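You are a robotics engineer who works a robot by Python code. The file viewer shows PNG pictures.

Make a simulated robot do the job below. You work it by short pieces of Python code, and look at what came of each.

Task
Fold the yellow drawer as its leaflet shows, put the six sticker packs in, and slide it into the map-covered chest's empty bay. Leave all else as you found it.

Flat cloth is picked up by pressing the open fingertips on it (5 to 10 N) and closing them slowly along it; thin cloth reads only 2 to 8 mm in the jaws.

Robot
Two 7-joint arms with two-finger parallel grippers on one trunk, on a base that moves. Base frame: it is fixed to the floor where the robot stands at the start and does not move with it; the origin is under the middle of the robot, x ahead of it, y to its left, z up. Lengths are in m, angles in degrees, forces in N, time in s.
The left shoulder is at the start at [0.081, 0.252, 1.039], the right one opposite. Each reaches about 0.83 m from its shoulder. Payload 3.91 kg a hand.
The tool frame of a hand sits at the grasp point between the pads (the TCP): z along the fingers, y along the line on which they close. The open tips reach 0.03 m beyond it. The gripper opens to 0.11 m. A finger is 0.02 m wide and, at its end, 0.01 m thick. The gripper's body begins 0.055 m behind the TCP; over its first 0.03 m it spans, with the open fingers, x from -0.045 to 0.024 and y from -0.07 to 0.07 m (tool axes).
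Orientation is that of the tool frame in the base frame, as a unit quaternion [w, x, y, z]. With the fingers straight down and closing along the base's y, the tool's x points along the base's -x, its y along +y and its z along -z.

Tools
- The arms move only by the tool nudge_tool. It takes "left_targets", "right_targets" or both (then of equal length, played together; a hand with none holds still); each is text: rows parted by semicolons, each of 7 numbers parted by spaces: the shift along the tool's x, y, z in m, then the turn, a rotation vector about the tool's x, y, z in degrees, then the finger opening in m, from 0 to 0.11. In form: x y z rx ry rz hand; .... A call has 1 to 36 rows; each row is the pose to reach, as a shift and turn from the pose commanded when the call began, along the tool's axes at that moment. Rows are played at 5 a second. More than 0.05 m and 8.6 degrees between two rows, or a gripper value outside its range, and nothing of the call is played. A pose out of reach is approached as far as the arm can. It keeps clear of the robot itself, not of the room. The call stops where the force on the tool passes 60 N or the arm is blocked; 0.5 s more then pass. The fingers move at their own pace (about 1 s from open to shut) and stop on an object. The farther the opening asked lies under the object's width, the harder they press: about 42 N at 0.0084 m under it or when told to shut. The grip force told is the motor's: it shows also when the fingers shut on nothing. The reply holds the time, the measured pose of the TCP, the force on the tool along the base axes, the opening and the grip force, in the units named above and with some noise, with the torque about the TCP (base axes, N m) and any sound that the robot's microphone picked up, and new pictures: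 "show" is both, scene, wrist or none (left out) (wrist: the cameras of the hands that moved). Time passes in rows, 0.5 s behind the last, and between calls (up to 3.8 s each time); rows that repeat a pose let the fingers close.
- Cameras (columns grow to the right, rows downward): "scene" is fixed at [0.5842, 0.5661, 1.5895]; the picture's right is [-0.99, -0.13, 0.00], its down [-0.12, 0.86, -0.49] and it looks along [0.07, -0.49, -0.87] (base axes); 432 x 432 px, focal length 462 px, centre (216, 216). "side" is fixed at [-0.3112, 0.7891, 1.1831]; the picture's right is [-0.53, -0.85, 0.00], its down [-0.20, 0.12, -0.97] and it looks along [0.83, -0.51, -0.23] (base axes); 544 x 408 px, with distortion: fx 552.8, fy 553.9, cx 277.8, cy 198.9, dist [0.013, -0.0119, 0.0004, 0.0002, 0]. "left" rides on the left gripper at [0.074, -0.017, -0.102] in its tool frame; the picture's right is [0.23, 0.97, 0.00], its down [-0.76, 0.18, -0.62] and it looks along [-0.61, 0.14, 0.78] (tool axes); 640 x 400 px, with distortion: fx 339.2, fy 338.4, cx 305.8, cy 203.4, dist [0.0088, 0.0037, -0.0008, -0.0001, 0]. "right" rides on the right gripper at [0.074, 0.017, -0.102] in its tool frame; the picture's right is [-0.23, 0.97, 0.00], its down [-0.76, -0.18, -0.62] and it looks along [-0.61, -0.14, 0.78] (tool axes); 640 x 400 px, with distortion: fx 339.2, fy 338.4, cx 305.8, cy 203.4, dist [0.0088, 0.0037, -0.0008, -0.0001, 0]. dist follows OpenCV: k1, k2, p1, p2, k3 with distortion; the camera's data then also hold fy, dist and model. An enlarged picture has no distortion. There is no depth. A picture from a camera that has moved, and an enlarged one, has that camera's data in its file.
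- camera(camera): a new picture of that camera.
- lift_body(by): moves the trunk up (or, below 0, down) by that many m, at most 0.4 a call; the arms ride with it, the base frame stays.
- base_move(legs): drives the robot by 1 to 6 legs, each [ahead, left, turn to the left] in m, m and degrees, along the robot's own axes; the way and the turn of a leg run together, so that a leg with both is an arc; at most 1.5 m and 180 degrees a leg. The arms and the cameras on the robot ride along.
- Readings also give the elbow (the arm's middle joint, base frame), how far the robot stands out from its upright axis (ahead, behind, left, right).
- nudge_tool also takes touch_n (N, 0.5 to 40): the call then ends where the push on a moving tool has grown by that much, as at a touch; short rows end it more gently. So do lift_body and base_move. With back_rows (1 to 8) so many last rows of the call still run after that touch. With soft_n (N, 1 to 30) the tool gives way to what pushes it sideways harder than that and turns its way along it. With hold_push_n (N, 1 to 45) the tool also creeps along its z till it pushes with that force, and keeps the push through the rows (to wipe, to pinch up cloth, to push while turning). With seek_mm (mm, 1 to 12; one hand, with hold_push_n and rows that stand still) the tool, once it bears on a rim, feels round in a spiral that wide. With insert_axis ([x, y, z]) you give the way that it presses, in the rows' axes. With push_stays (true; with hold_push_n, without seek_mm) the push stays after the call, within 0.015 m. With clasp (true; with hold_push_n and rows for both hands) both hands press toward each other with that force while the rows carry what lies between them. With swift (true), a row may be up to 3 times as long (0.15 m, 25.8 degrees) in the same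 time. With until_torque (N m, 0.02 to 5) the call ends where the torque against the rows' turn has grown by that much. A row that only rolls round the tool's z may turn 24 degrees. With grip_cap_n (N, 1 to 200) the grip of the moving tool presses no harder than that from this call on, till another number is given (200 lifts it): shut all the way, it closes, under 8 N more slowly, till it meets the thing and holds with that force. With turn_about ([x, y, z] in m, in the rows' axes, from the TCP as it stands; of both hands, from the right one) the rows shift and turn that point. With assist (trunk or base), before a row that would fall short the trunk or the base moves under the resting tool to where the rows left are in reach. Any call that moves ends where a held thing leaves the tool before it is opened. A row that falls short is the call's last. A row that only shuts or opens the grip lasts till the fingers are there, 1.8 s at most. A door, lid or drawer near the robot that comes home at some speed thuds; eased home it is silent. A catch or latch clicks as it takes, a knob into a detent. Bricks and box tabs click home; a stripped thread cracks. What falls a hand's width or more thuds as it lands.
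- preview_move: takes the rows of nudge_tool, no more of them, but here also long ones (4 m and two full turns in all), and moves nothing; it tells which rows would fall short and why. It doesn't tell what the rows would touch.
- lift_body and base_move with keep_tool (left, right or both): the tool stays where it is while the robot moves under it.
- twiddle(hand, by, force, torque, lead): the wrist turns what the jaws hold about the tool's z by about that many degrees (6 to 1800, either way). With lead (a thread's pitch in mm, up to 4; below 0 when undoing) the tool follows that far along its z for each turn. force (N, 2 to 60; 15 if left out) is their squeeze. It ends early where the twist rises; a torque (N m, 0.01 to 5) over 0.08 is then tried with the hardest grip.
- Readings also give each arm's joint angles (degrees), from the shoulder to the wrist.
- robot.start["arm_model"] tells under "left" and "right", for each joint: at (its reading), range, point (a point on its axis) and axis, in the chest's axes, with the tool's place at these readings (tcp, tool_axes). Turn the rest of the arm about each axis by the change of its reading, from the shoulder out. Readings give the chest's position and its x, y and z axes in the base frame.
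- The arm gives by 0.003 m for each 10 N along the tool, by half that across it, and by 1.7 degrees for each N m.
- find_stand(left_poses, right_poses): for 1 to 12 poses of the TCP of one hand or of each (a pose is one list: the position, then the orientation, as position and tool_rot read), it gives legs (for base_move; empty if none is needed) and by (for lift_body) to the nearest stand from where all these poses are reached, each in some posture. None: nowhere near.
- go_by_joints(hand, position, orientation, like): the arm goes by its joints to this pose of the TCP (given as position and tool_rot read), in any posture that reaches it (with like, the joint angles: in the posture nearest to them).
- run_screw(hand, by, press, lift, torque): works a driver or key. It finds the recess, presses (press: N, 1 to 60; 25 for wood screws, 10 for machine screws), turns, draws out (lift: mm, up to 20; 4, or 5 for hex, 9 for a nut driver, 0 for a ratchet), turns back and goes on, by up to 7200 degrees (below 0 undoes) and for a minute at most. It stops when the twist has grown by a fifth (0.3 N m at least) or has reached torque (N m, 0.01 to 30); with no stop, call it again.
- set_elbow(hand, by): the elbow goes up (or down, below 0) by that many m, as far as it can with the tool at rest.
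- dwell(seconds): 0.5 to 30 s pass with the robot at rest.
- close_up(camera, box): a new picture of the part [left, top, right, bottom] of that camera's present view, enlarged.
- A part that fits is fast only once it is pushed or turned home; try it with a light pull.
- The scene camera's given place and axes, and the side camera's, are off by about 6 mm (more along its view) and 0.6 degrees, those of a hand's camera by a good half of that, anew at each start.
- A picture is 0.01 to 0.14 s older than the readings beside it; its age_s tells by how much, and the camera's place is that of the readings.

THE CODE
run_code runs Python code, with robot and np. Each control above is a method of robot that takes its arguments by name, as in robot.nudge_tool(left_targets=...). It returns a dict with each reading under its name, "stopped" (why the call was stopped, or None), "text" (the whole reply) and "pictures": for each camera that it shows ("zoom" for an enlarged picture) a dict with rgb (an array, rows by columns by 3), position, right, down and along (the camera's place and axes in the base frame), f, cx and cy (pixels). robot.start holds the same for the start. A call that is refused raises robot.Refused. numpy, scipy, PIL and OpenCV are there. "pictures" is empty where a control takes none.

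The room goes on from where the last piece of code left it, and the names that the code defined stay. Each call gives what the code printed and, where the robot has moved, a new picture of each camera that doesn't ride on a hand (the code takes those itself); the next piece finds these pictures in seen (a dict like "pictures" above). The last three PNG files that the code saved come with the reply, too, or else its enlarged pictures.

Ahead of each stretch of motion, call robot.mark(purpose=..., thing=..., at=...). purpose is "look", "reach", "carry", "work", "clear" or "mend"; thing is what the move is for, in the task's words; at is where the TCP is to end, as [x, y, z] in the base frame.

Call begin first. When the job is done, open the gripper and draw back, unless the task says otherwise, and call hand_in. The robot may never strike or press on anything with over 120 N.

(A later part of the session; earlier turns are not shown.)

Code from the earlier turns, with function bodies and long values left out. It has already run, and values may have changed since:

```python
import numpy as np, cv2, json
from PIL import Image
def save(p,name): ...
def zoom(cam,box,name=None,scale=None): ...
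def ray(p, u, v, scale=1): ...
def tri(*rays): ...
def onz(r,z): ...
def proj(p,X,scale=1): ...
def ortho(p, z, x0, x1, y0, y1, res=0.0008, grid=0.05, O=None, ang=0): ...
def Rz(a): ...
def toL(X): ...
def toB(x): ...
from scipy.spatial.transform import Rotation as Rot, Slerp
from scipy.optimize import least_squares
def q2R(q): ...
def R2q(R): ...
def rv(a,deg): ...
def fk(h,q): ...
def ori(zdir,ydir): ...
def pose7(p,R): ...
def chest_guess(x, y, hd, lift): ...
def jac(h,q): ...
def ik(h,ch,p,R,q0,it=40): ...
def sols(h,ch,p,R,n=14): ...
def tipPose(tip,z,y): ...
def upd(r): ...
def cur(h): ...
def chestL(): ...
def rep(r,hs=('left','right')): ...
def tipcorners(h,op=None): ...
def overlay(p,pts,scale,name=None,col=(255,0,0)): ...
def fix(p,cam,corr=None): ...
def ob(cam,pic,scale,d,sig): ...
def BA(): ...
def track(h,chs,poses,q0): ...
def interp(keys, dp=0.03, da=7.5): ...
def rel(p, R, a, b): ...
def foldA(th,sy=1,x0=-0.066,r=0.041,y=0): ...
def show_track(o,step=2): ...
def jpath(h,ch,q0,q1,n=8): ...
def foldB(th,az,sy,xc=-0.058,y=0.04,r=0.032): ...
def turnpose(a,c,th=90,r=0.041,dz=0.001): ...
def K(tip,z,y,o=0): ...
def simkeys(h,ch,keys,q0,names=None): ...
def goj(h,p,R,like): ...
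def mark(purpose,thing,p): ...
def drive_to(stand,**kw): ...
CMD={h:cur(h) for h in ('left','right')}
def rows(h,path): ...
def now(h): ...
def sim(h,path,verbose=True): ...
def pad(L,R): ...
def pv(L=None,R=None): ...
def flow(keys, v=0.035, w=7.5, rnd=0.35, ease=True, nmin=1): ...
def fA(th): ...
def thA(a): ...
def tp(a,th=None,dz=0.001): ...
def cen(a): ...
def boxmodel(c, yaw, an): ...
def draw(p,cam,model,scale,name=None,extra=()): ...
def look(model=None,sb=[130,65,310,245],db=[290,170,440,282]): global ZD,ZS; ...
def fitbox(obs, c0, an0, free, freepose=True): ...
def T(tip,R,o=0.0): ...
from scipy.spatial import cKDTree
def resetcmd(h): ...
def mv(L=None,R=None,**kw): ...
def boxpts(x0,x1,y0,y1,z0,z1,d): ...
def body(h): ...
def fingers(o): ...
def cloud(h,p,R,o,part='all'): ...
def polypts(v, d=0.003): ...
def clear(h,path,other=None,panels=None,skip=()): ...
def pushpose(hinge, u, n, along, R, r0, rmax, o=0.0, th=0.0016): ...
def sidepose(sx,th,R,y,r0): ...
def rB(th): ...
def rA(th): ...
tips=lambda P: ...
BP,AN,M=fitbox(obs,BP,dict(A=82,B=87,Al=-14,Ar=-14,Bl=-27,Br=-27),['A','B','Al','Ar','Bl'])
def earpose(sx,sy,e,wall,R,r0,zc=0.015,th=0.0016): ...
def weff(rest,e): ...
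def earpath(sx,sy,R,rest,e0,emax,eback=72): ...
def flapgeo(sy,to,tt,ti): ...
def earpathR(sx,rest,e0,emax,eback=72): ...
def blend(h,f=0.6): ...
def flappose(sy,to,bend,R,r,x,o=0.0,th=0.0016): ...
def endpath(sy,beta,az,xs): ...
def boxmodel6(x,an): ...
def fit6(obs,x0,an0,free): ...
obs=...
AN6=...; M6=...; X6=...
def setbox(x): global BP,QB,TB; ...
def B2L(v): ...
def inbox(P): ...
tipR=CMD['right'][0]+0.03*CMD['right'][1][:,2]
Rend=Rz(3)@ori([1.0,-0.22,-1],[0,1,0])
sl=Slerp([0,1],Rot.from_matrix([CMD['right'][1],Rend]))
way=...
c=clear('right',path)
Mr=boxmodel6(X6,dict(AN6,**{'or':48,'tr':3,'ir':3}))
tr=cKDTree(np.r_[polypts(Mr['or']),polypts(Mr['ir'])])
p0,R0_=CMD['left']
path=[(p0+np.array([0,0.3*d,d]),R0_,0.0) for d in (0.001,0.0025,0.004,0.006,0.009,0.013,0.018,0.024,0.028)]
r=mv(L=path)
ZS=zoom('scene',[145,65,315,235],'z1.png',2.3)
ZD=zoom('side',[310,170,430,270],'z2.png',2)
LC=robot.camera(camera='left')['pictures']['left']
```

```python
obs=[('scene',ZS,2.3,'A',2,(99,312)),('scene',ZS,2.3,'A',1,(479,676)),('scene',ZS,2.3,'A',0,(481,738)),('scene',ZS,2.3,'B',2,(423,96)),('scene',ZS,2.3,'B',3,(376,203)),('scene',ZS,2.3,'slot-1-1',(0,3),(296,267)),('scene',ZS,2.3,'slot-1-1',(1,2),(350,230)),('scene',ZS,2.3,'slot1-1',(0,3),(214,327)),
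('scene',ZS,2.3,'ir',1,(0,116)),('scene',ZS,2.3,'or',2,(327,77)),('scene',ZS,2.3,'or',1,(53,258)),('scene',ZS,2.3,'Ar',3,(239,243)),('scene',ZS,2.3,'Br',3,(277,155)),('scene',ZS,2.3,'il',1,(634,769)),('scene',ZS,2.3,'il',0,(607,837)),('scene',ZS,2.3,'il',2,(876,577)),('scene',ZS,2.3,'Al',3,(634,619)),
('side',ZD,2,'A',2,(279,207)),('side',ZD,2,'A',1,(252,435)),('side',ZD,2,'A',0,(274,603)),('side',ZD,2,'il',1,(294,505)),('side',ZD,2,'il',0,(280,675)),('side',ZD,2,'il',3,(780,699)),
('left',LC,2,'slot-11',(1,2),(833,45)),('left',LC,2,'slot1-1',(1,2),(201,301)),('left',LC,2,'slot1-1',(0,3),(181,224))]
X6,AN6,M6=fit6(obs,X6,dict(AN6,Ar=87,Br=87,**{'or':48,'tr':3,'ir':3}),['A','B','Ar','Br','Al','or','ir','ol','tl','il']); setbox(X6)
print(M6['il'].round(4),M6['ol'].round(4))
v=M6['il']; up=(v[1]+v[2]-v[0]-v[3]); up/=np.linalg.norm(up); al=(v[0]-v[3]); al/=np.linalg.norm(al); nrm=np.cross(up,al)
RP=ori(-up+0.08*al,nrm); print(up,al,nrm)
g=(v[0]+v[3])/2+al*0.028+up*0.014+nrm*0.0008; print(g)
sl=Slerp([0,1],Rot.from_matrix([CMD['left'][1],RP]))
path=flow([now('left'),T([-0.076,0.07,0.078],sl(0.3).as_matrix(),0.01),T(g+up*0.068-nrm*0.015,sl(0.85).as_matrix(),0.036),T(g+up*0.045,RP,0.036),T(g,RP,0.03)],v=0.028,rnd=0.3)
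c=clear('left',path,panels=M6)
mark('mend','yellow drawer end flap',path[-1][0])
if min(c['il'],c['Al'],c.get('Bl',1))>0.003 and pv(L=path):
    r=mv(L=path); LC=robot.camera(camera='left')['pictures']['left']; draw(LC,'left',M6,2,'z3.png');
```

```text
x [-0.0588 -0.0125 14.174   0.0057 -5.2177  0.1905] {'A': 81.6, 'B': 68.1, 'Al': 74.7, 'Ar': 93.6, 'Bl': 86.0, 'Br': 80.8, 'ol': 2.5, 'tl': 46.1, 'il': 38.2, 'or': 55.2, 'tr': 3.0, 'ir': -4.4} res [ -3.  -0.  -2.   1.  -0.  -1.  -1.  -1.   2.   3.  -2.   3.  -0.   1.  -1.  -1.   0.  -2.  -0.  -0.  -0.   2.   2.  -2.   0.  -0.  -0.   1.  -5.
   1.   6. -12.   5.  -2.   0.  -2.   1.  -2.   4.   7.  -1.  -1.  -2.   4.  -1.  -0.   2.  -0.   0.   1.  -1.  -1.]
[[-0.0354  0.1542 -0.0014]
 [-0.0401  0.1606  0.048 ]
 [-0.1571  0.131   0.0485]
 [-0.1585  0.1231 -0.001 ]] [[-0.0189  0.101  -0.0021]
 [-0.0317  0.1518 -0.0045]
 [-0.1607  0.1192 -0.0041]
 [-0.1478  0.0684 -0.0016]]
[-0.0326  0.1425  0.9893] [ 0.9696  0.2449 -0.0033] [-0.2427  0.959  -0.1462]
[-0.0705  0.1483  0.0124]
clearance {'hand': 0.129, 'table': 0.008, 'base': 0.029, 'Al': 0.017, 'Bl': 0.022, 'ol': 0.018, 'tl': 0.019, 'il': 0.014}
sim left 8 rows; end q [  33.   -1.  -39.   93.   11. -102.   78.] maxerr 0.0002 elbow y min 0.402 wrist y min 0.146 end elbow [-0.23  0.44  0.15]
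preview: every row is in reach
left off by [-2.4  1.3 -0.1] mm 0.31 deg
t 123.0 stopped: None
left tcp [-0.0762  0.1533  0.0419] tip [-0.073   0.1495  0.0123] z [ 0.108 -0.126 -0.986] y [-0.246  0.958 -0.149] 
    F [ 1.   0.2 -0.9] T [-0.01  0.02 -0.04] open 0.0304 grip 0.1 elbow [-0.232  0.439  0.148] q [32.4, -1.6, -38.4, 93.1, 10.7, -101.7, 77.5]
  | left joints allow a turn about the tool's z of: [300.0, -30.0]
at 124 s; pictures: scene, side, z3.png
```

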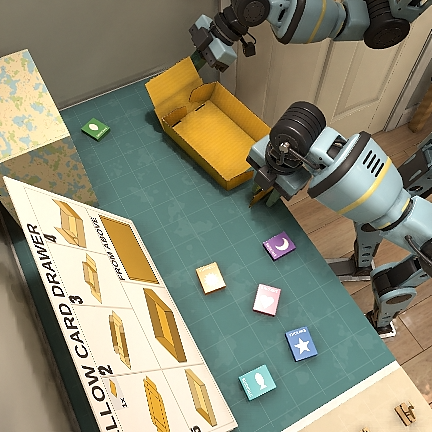

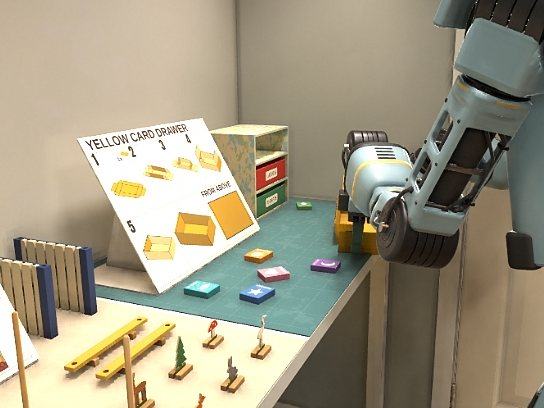

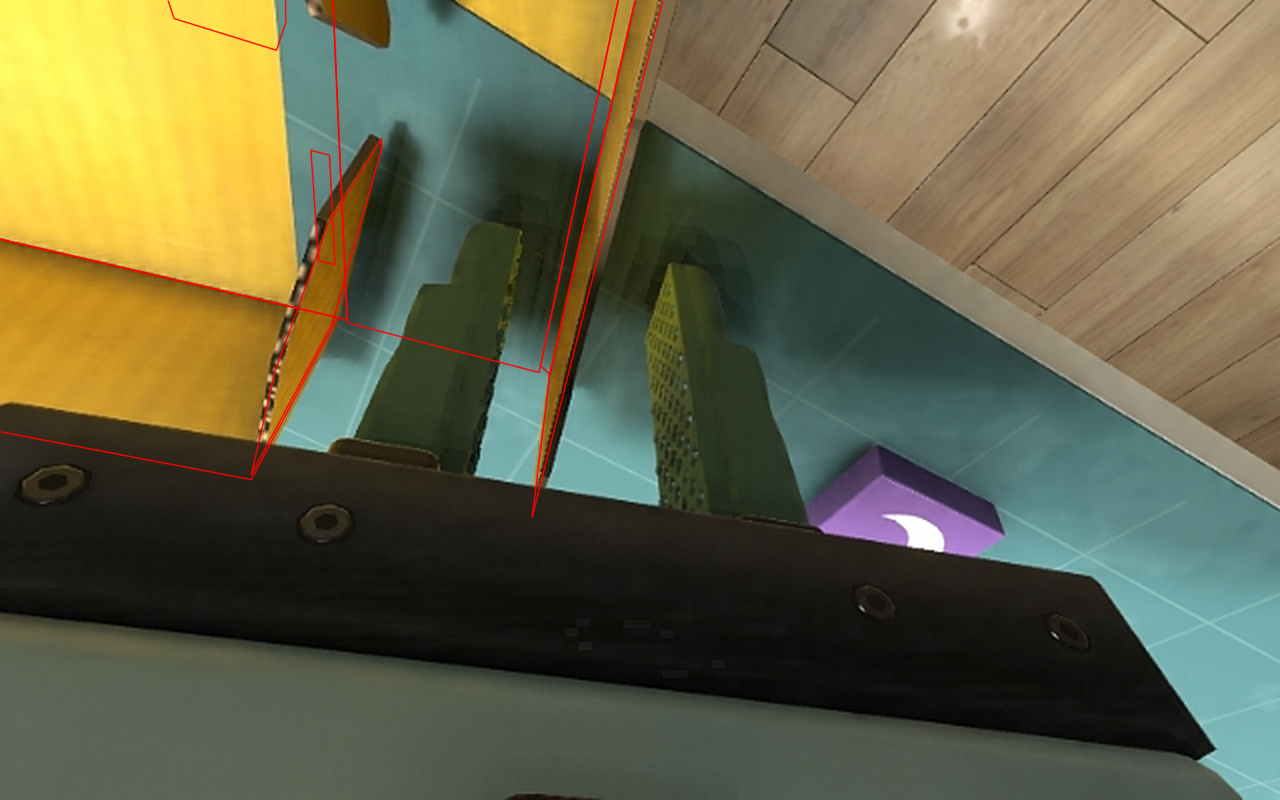

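```python
p0,R0_=CMD['left']
mark('mend','yellow drawer end flap',p0+[0,0,0.016])
r=mv(L=[(p0,R0_,0.0)]*2,grip_cap_n=200)
path=[(p0+np.array([0,0,d]),R0_,0.0) for d in np.arange(0.002,0.0181,0.002)]
r=mv(L=path,touch_n=25)
ZS=zoom('scene',[145,65,315,235],'z1.png',2.3); LC=robot.camera(camera='left')['pictures']['left']; overlay(LC,[],2,'z3.png');
```

```text
left off by [-1.9 -1.1 -1.4] mm 0.42 deg
t 126.2 stopped: None
left tcp [-0.0757  0.1509  0.0406] tip [-0.0724  0.147   0.011 ] z [ 0.111 -0.129 -0.985] y [-0.245  0.957 -0.153] 
    F [-5.2 -1.6  7.4] T [ 0.19 -0.86  0.12] open 0.0013 grip 42.2 elbow [-0.232  0.439  0.148] q [32.4, -1.6, -38.5, 93.2, 10.6, -101.3, 77.6]
  | left joints allow a turn about the tool's z of: [300.0, -30.0]
  (cmd reset to measured)
left off by [ -2.2  -0.8 -16.9] mm 0.5 deg
t 128.5 stopped: stopped in row 6 (left hand): the force on the tool changed by as much as was asked; the commanded pose now lies on the row's line, as far along as the tool got
left tcp [-0.076   0.1511  0.0431] tip [-0.0725  0.1475  0.0135] z [ 0.119 -0.122 -0.985] y [-0.243  0.959 -0.148] 
    F [ 1.8 -5.1 -1. ] T [ 0.03 -0.48  0.06] open 0.0013 grip 41.7 elbow [-0.235  0.441  0.145] q [32.5, -1.8, -38.8, 93.1, 10.0, -101.7, 77.6]
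  | left joints allow a turn about the tool's z of: [300.0, -30.0]
  | stopped in row 6 (left hand): the force on the tool changed by as much as was asked; the commanded pose now lies on the row's line, as far along as the tool got
at 131 s; pictures: scene, side, z1.png, z3.png
```

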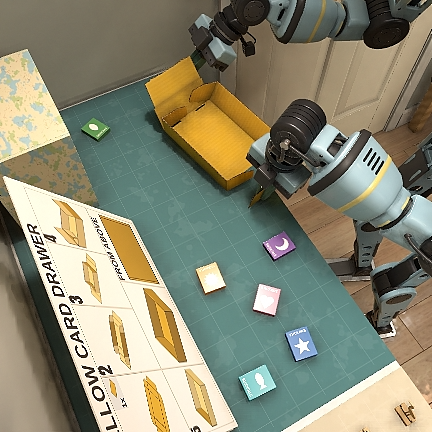

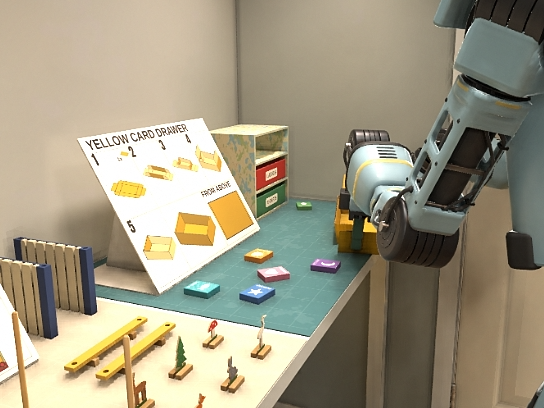

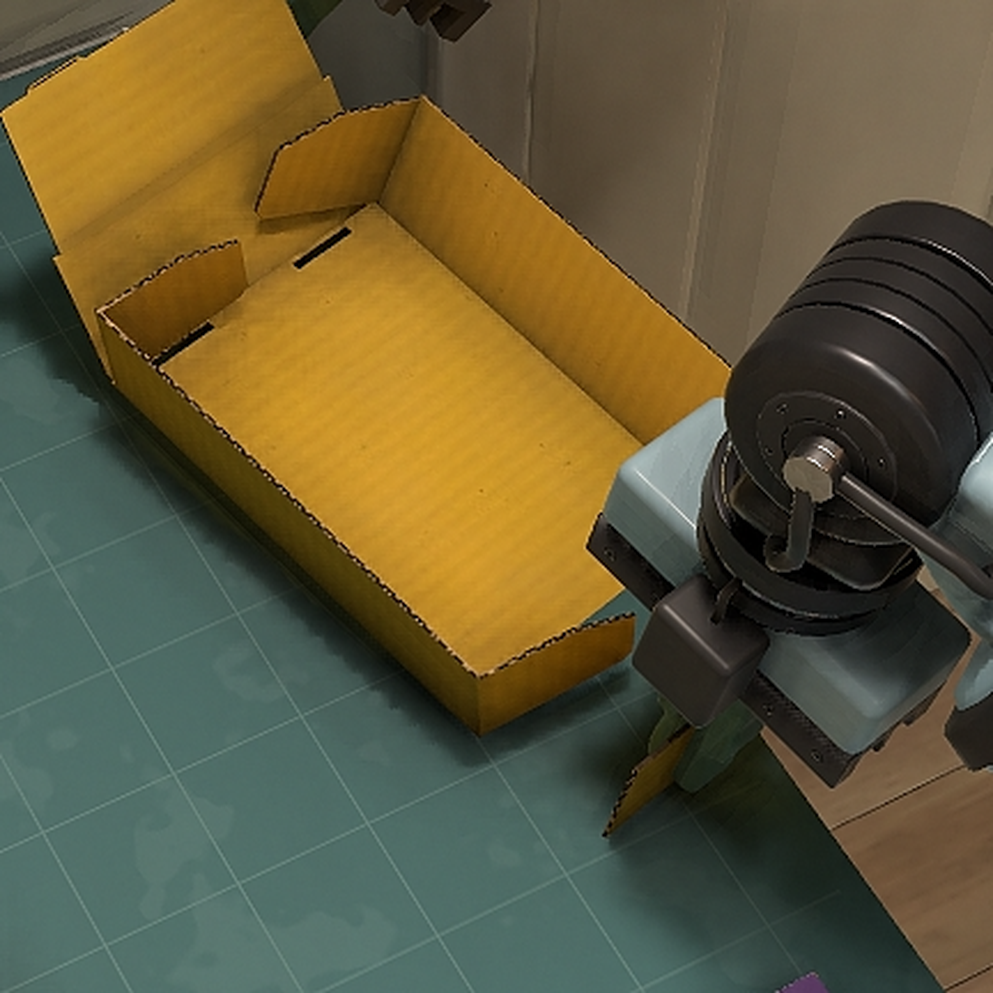

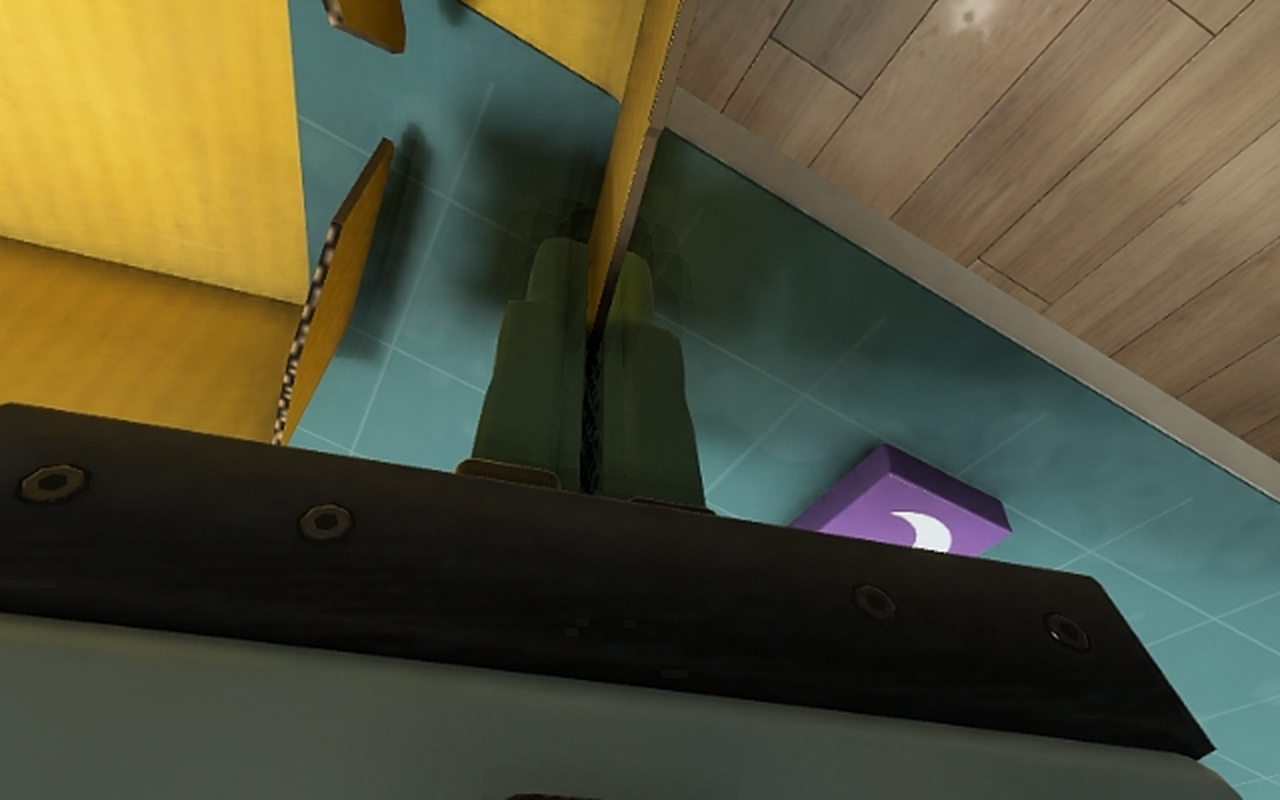

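```python
p0,R0_=CMD['left']
dirv=np.array([-0.99,-0.12,0])
path=[(p0+dirv*d+np.array([0,0,min(0.003,d*0.3)]),R0_,0.0) for d in np.arange(0.002,0.0301,0.002)]
mark('mend','yellow drawer end flap',path[-1][0])
r=mv(L=path,touch_n=35)
ZS=zoom('scene',[145,65,315,235],'z1.png',2.3); LC=robot.camera(camera='left')['pictures']['left']; overlay(LC,[],2,'z3.png');
```

```text
(cmd reset to measured)
left off by [26.7  2.2 -3.1] mm 2.33 deg
t 134.8 stopped: stopped in row 12 (left hand): the force on the tool changed by as much as was asked; the commanded pose now lies on the row's line, as far along as the tool got
left tcp [-0.0793  0.1506  0.0434] tip [-0.0746  0.1465  0.014 ] z [ 0.156 -0.135 -0.978] y [-0.242  0.955 -0.171] 
    F [-0.8 -2.1  7.4] T [ 0.01 -0.83 -0.01] open 0.0013 grip 42.4 elbow [-0.241  0.442  0.143] q [31.3, -1.5, -39.6, 95.2, 7.9, -100.9, 78.4]
  | left joints allow a turn about the tool's z of: [310.0, -30.0]
  | stopped in row 12 (left hand): the force on the tool changed by as much as was asked; the commanded pose now lies on the row's line, as far along as the tool got
at 137 s; pictures: scene, side, z1.png, z3.png
```

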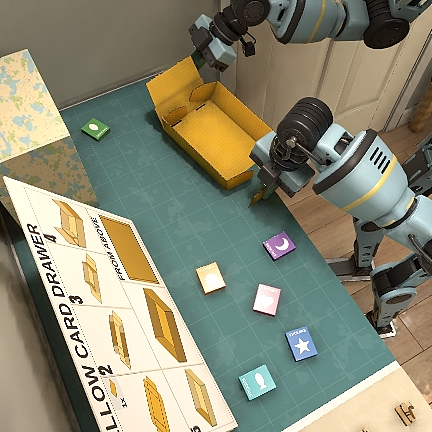

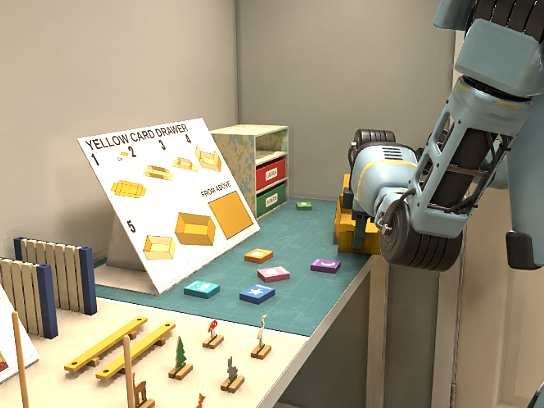

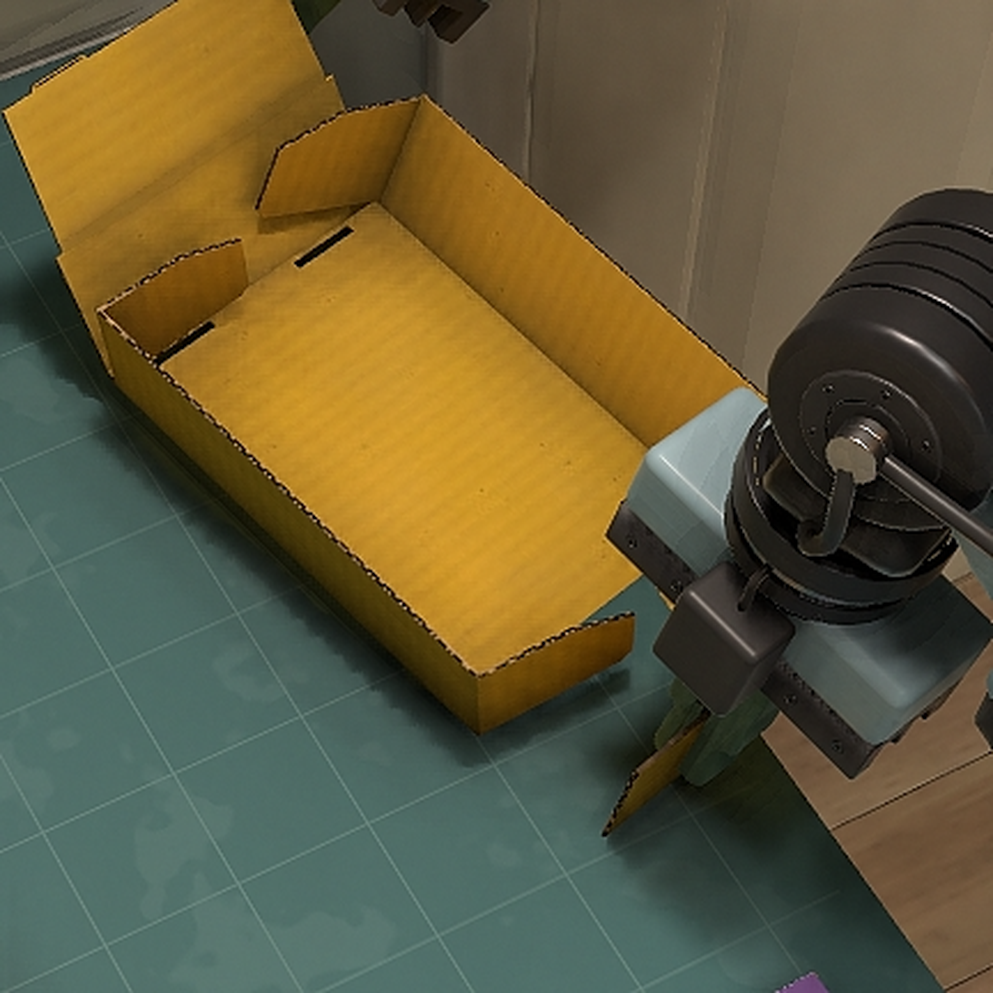

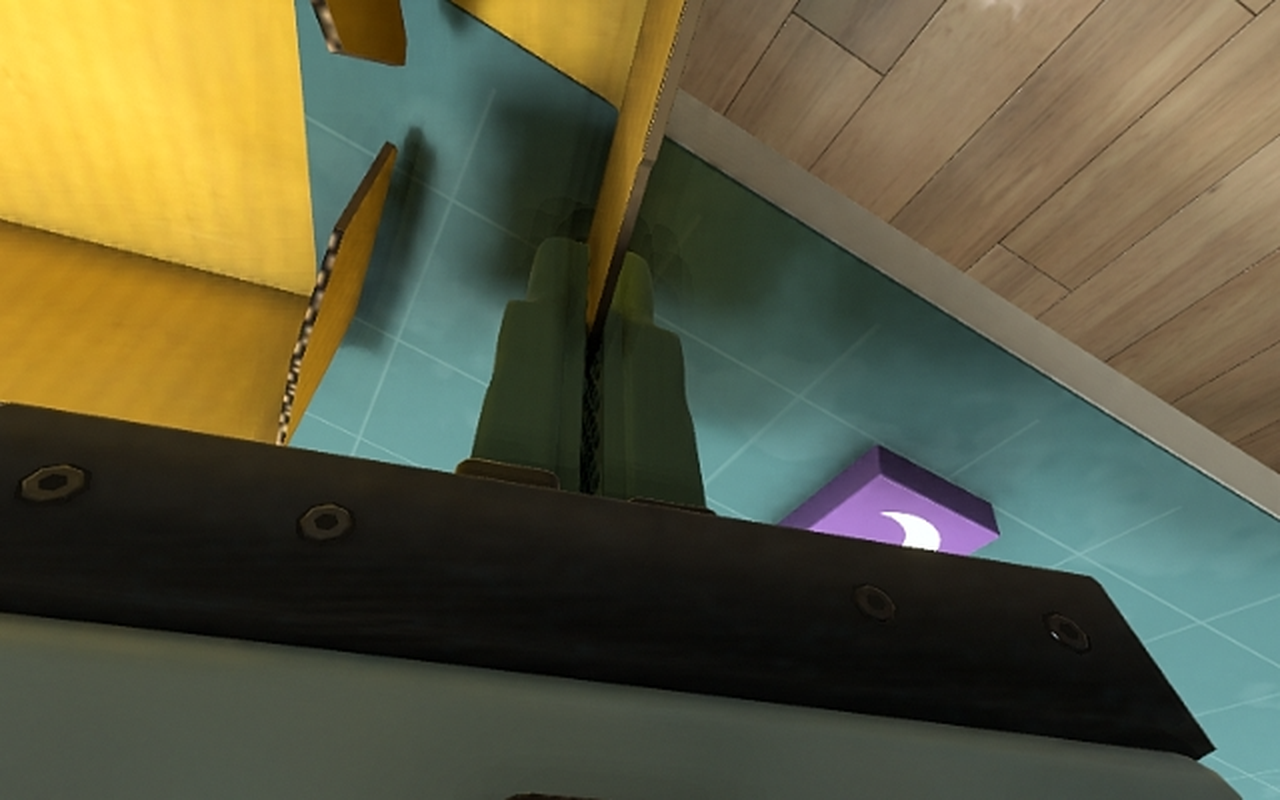

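```python
e1=zoom('left',[215,0,375,100],'z1.png',2)
e2=zoom('side',[345,235,405,280],'z2.png',2)
RC=robot.camera(camera='right')['pictures']['right']; overlay(RC,[],2,'z3.png');
```

```text
at 142 s; pictures: z1.png, z2.png, z3.png
```

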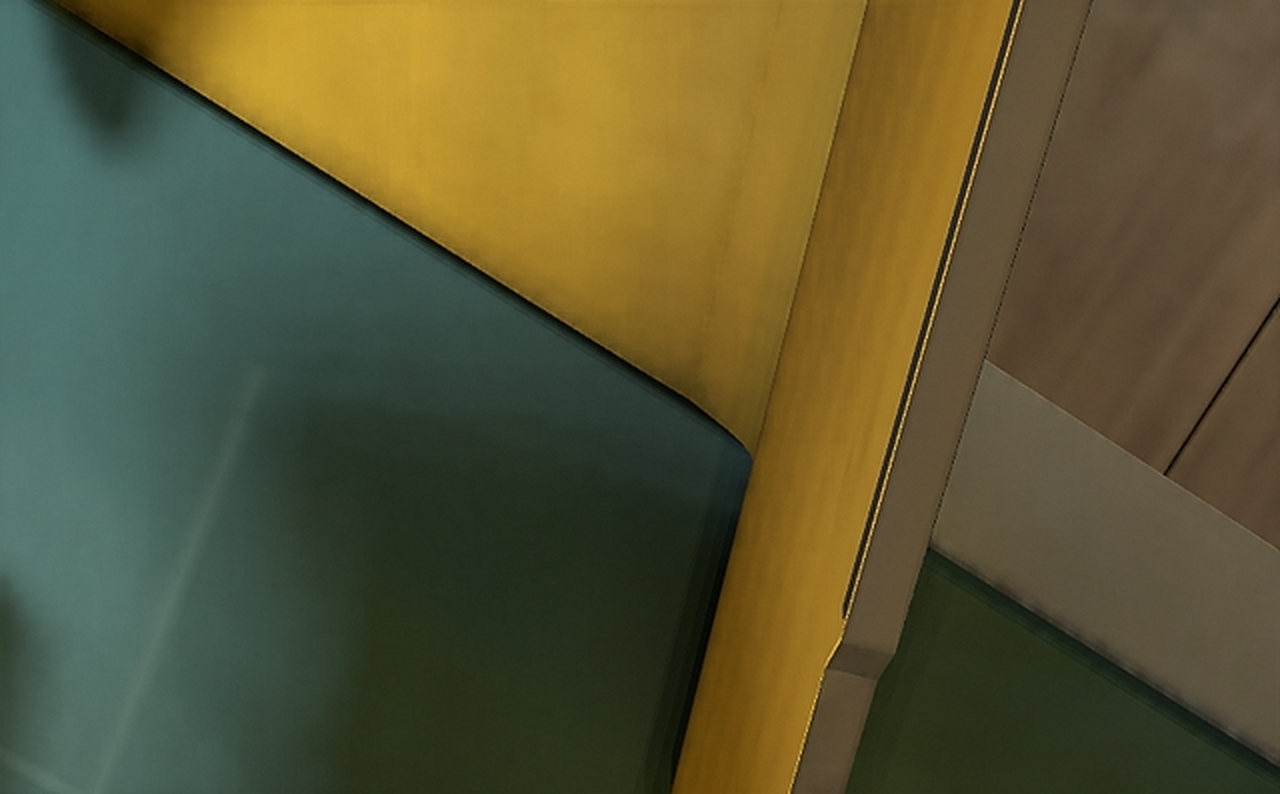

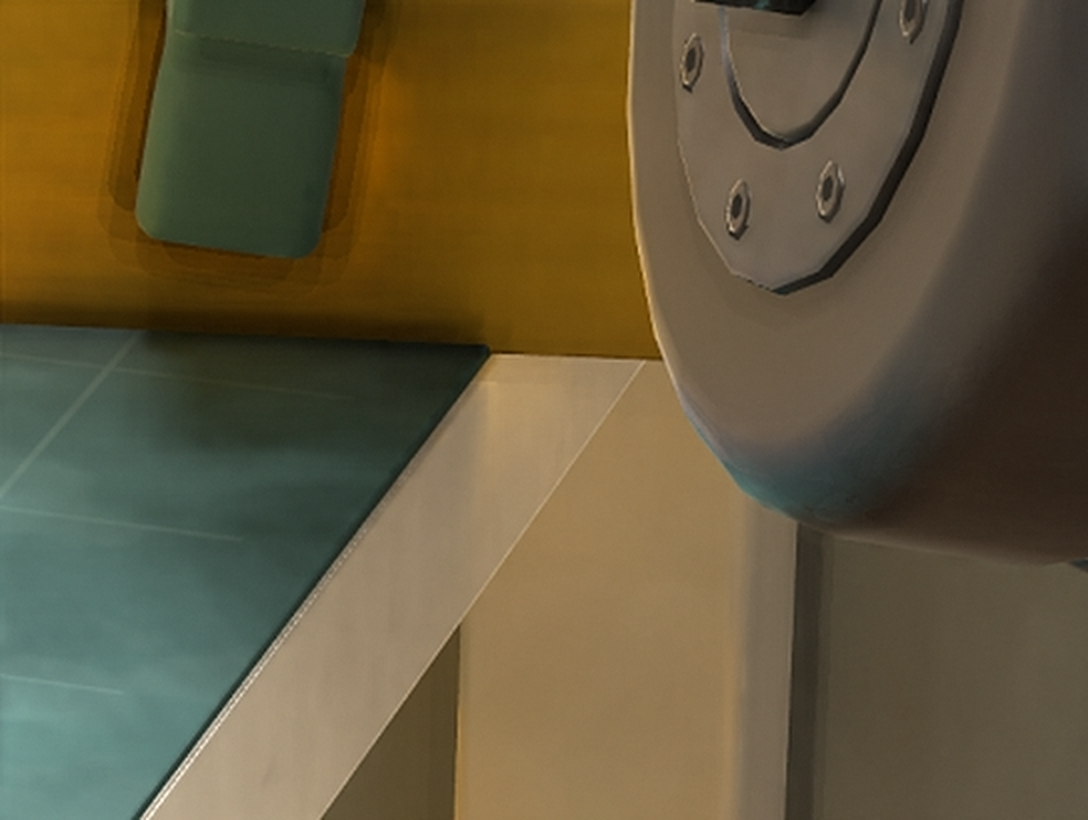

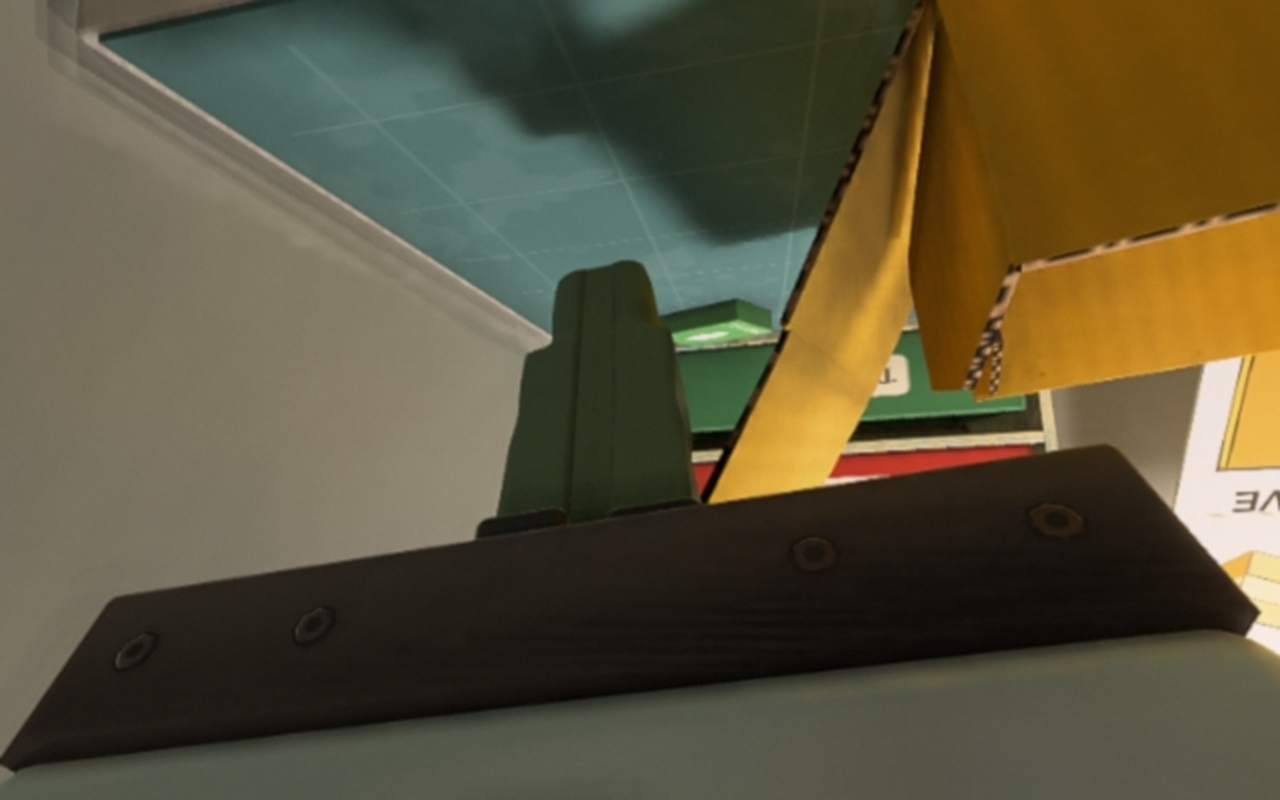

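```python
r=upd(robot.dwell(seconds=0.5)); rep(r,('left',)); resetcmd('left')
p0,R0_=CMD['left']
path=[(p0+np.array([0,0,d]),R0_,0.0) for d in (0.003,0.006,0.009,0.012,0.014,0.016,0.018,0.019,0.019,0.019,0.019,0.019)]
mark('mend','yellow drawer end flap',path[-1][0])
r=mv(L=path)
ZS=zoom('scene',[145,65,315,235],'z1.png',2.3); LC=robot.camera(camera='left')['pictures']['left']; overlay(LC,[],2,'z3.png');
```

```text
t 144.4 stopped: None
left tcp [-0.0812  0.1498  0.0444] tip [-0.0766  0.1457  0.015 ] z [ 0.156 -0.135 -0.978] y [-0.239  0.956 -0.17 ] 
    F [-3.3 -2.1  7.5] T [ 0.14 -0.81 -0.02] open 0.0016 grip 41.8 elbow [-0.241  0.442  0.143] q [31.3, -1.6, -39.7, 95.4, 8.1, -101.1, 78.5]
  (cmd reset to measured)
left off by [ -2.6  -0.3 -13.2] mm 1.1 deg
t 147.4 stopped: None
left tcp [-0.0832  0.1496  0.048 ] tip [-0.079   0.1458  0.0185] z [ 0.14  -0.126 -0.982] y [-0.239  0.958 -0.157] 
    F [ 11.1 -14.6 -44.4] T [-0.4   0.2  -0.17] open 0.0016 grip 41.4 elbow [-0.239  0.443  0.144] q [31.4, -1.8, -39.4, 95.8, 8.5, -102.5, 78.3]
  | left joints allow a turn about the tool's z of: [300.0, -30.0]
at 150 s; pictures: scene, side, z1.png, z3.png
```

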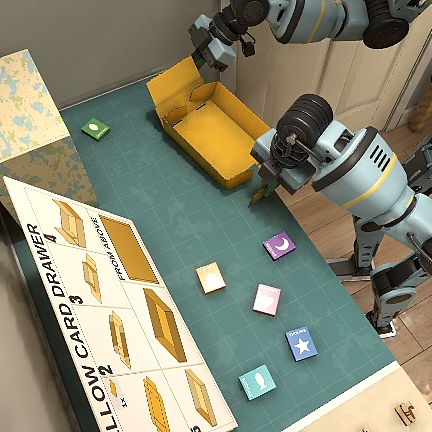

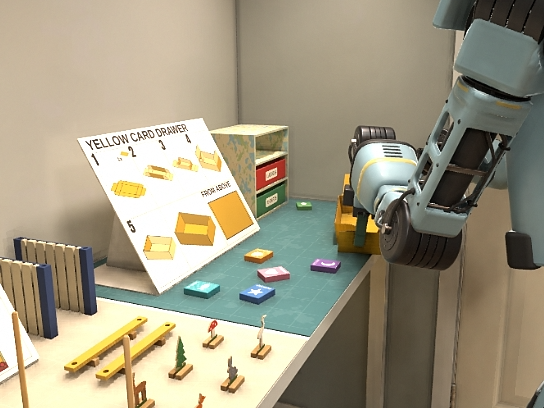

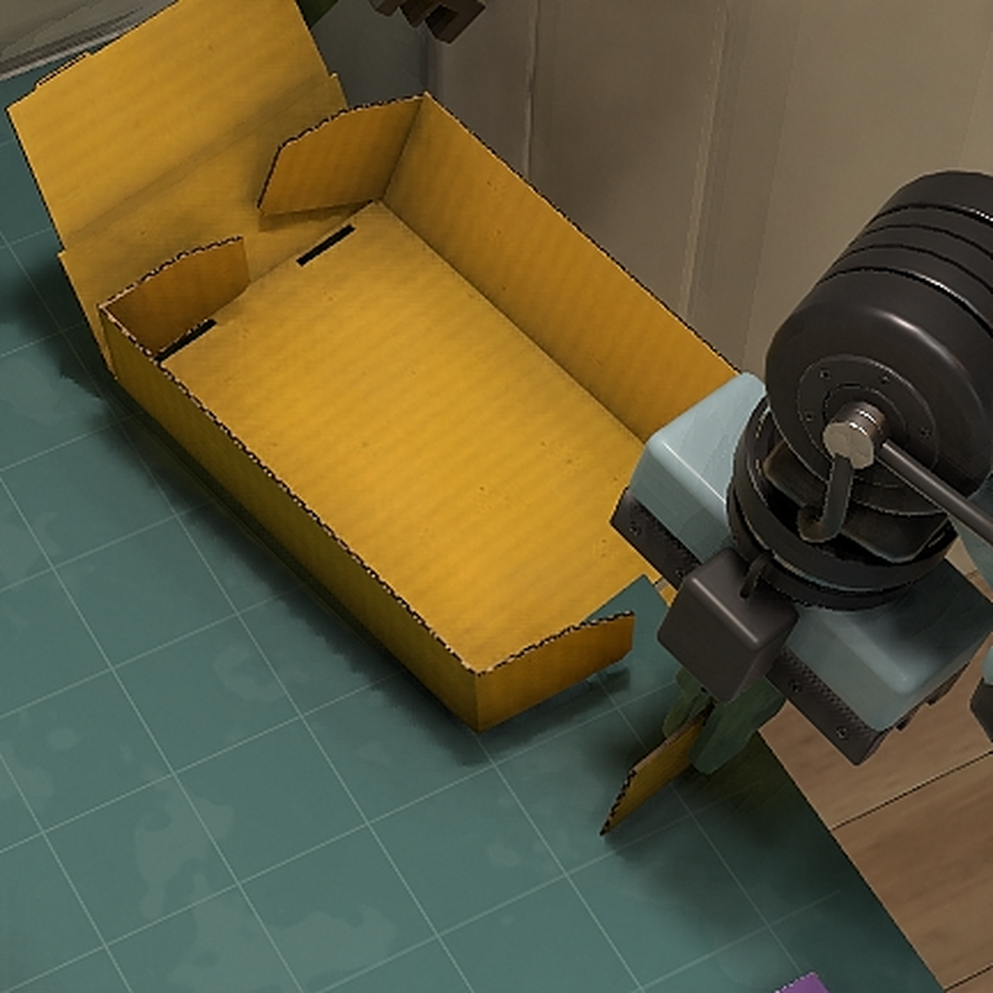

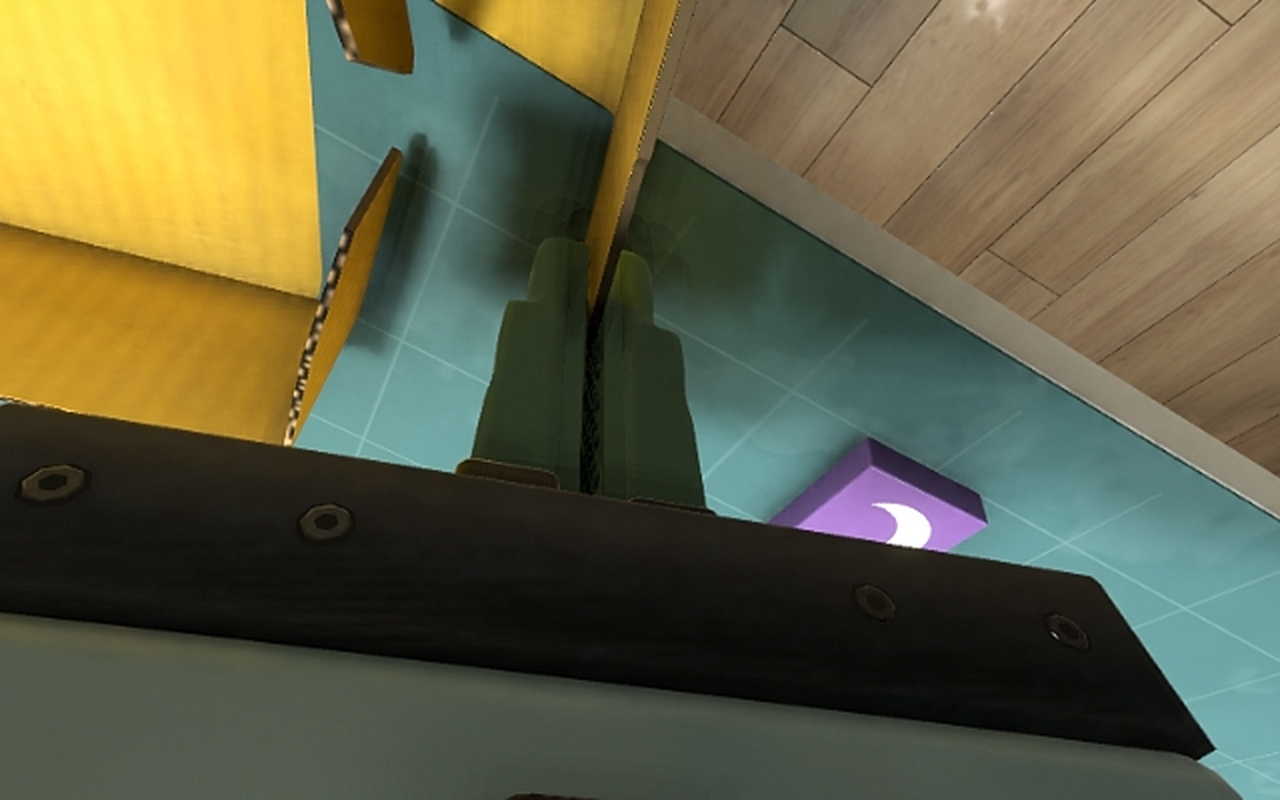

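```python
e3=zoom('left',[215,0,375,100],'z1.png',2)
e4=zoom('side',[345,235,405,280],'z2.png',2)
mark('mend','yellow drawer end flap',cur('left')[0])
resetcmd('left'); p0,R0_=CMD['left']; pm=cur('left')[0]
r=mv(L=[(p0+(pm-p0)*t,R0_,0.0) for t in (0.3,0.6,0.9,1.0)])
e5=zoom('side',[345,235,405,280])
Image.fromarray(np.vstack([cv2.resize(e['rgb'][140:200,120:340],None,fx=5,fy=5,interpolation=cv2.INTER_CUBIC) for e in (e2,e4,e5)])).save('z3.png')
```

```text
left off by [-0.3  0.5  5.3] mm 0.11 deg
t 154.6 stopped: None
left tcp [-0.0835  0.1501  0.0533] tip [-0.0793  0.1464  0.0238] z [ 0.14  -0.124 -0.982] y [-0.239  0.958 -0.156] 
    F [-0.3  2.2 -5.8] T [ 0.12  0.75 -0.28] open 0.0013 grip 42.4 elbow [-0.239  0.437  0.148] q [32.1, -2.4, -39.3, 95.3, 8.5, -103.2, 78.1]
  | left joints allow a turn about the tool's z of: [300.0, -30.0]
at 156 s; pictures: scene, side, z1.png, z2.png, z3.png
```

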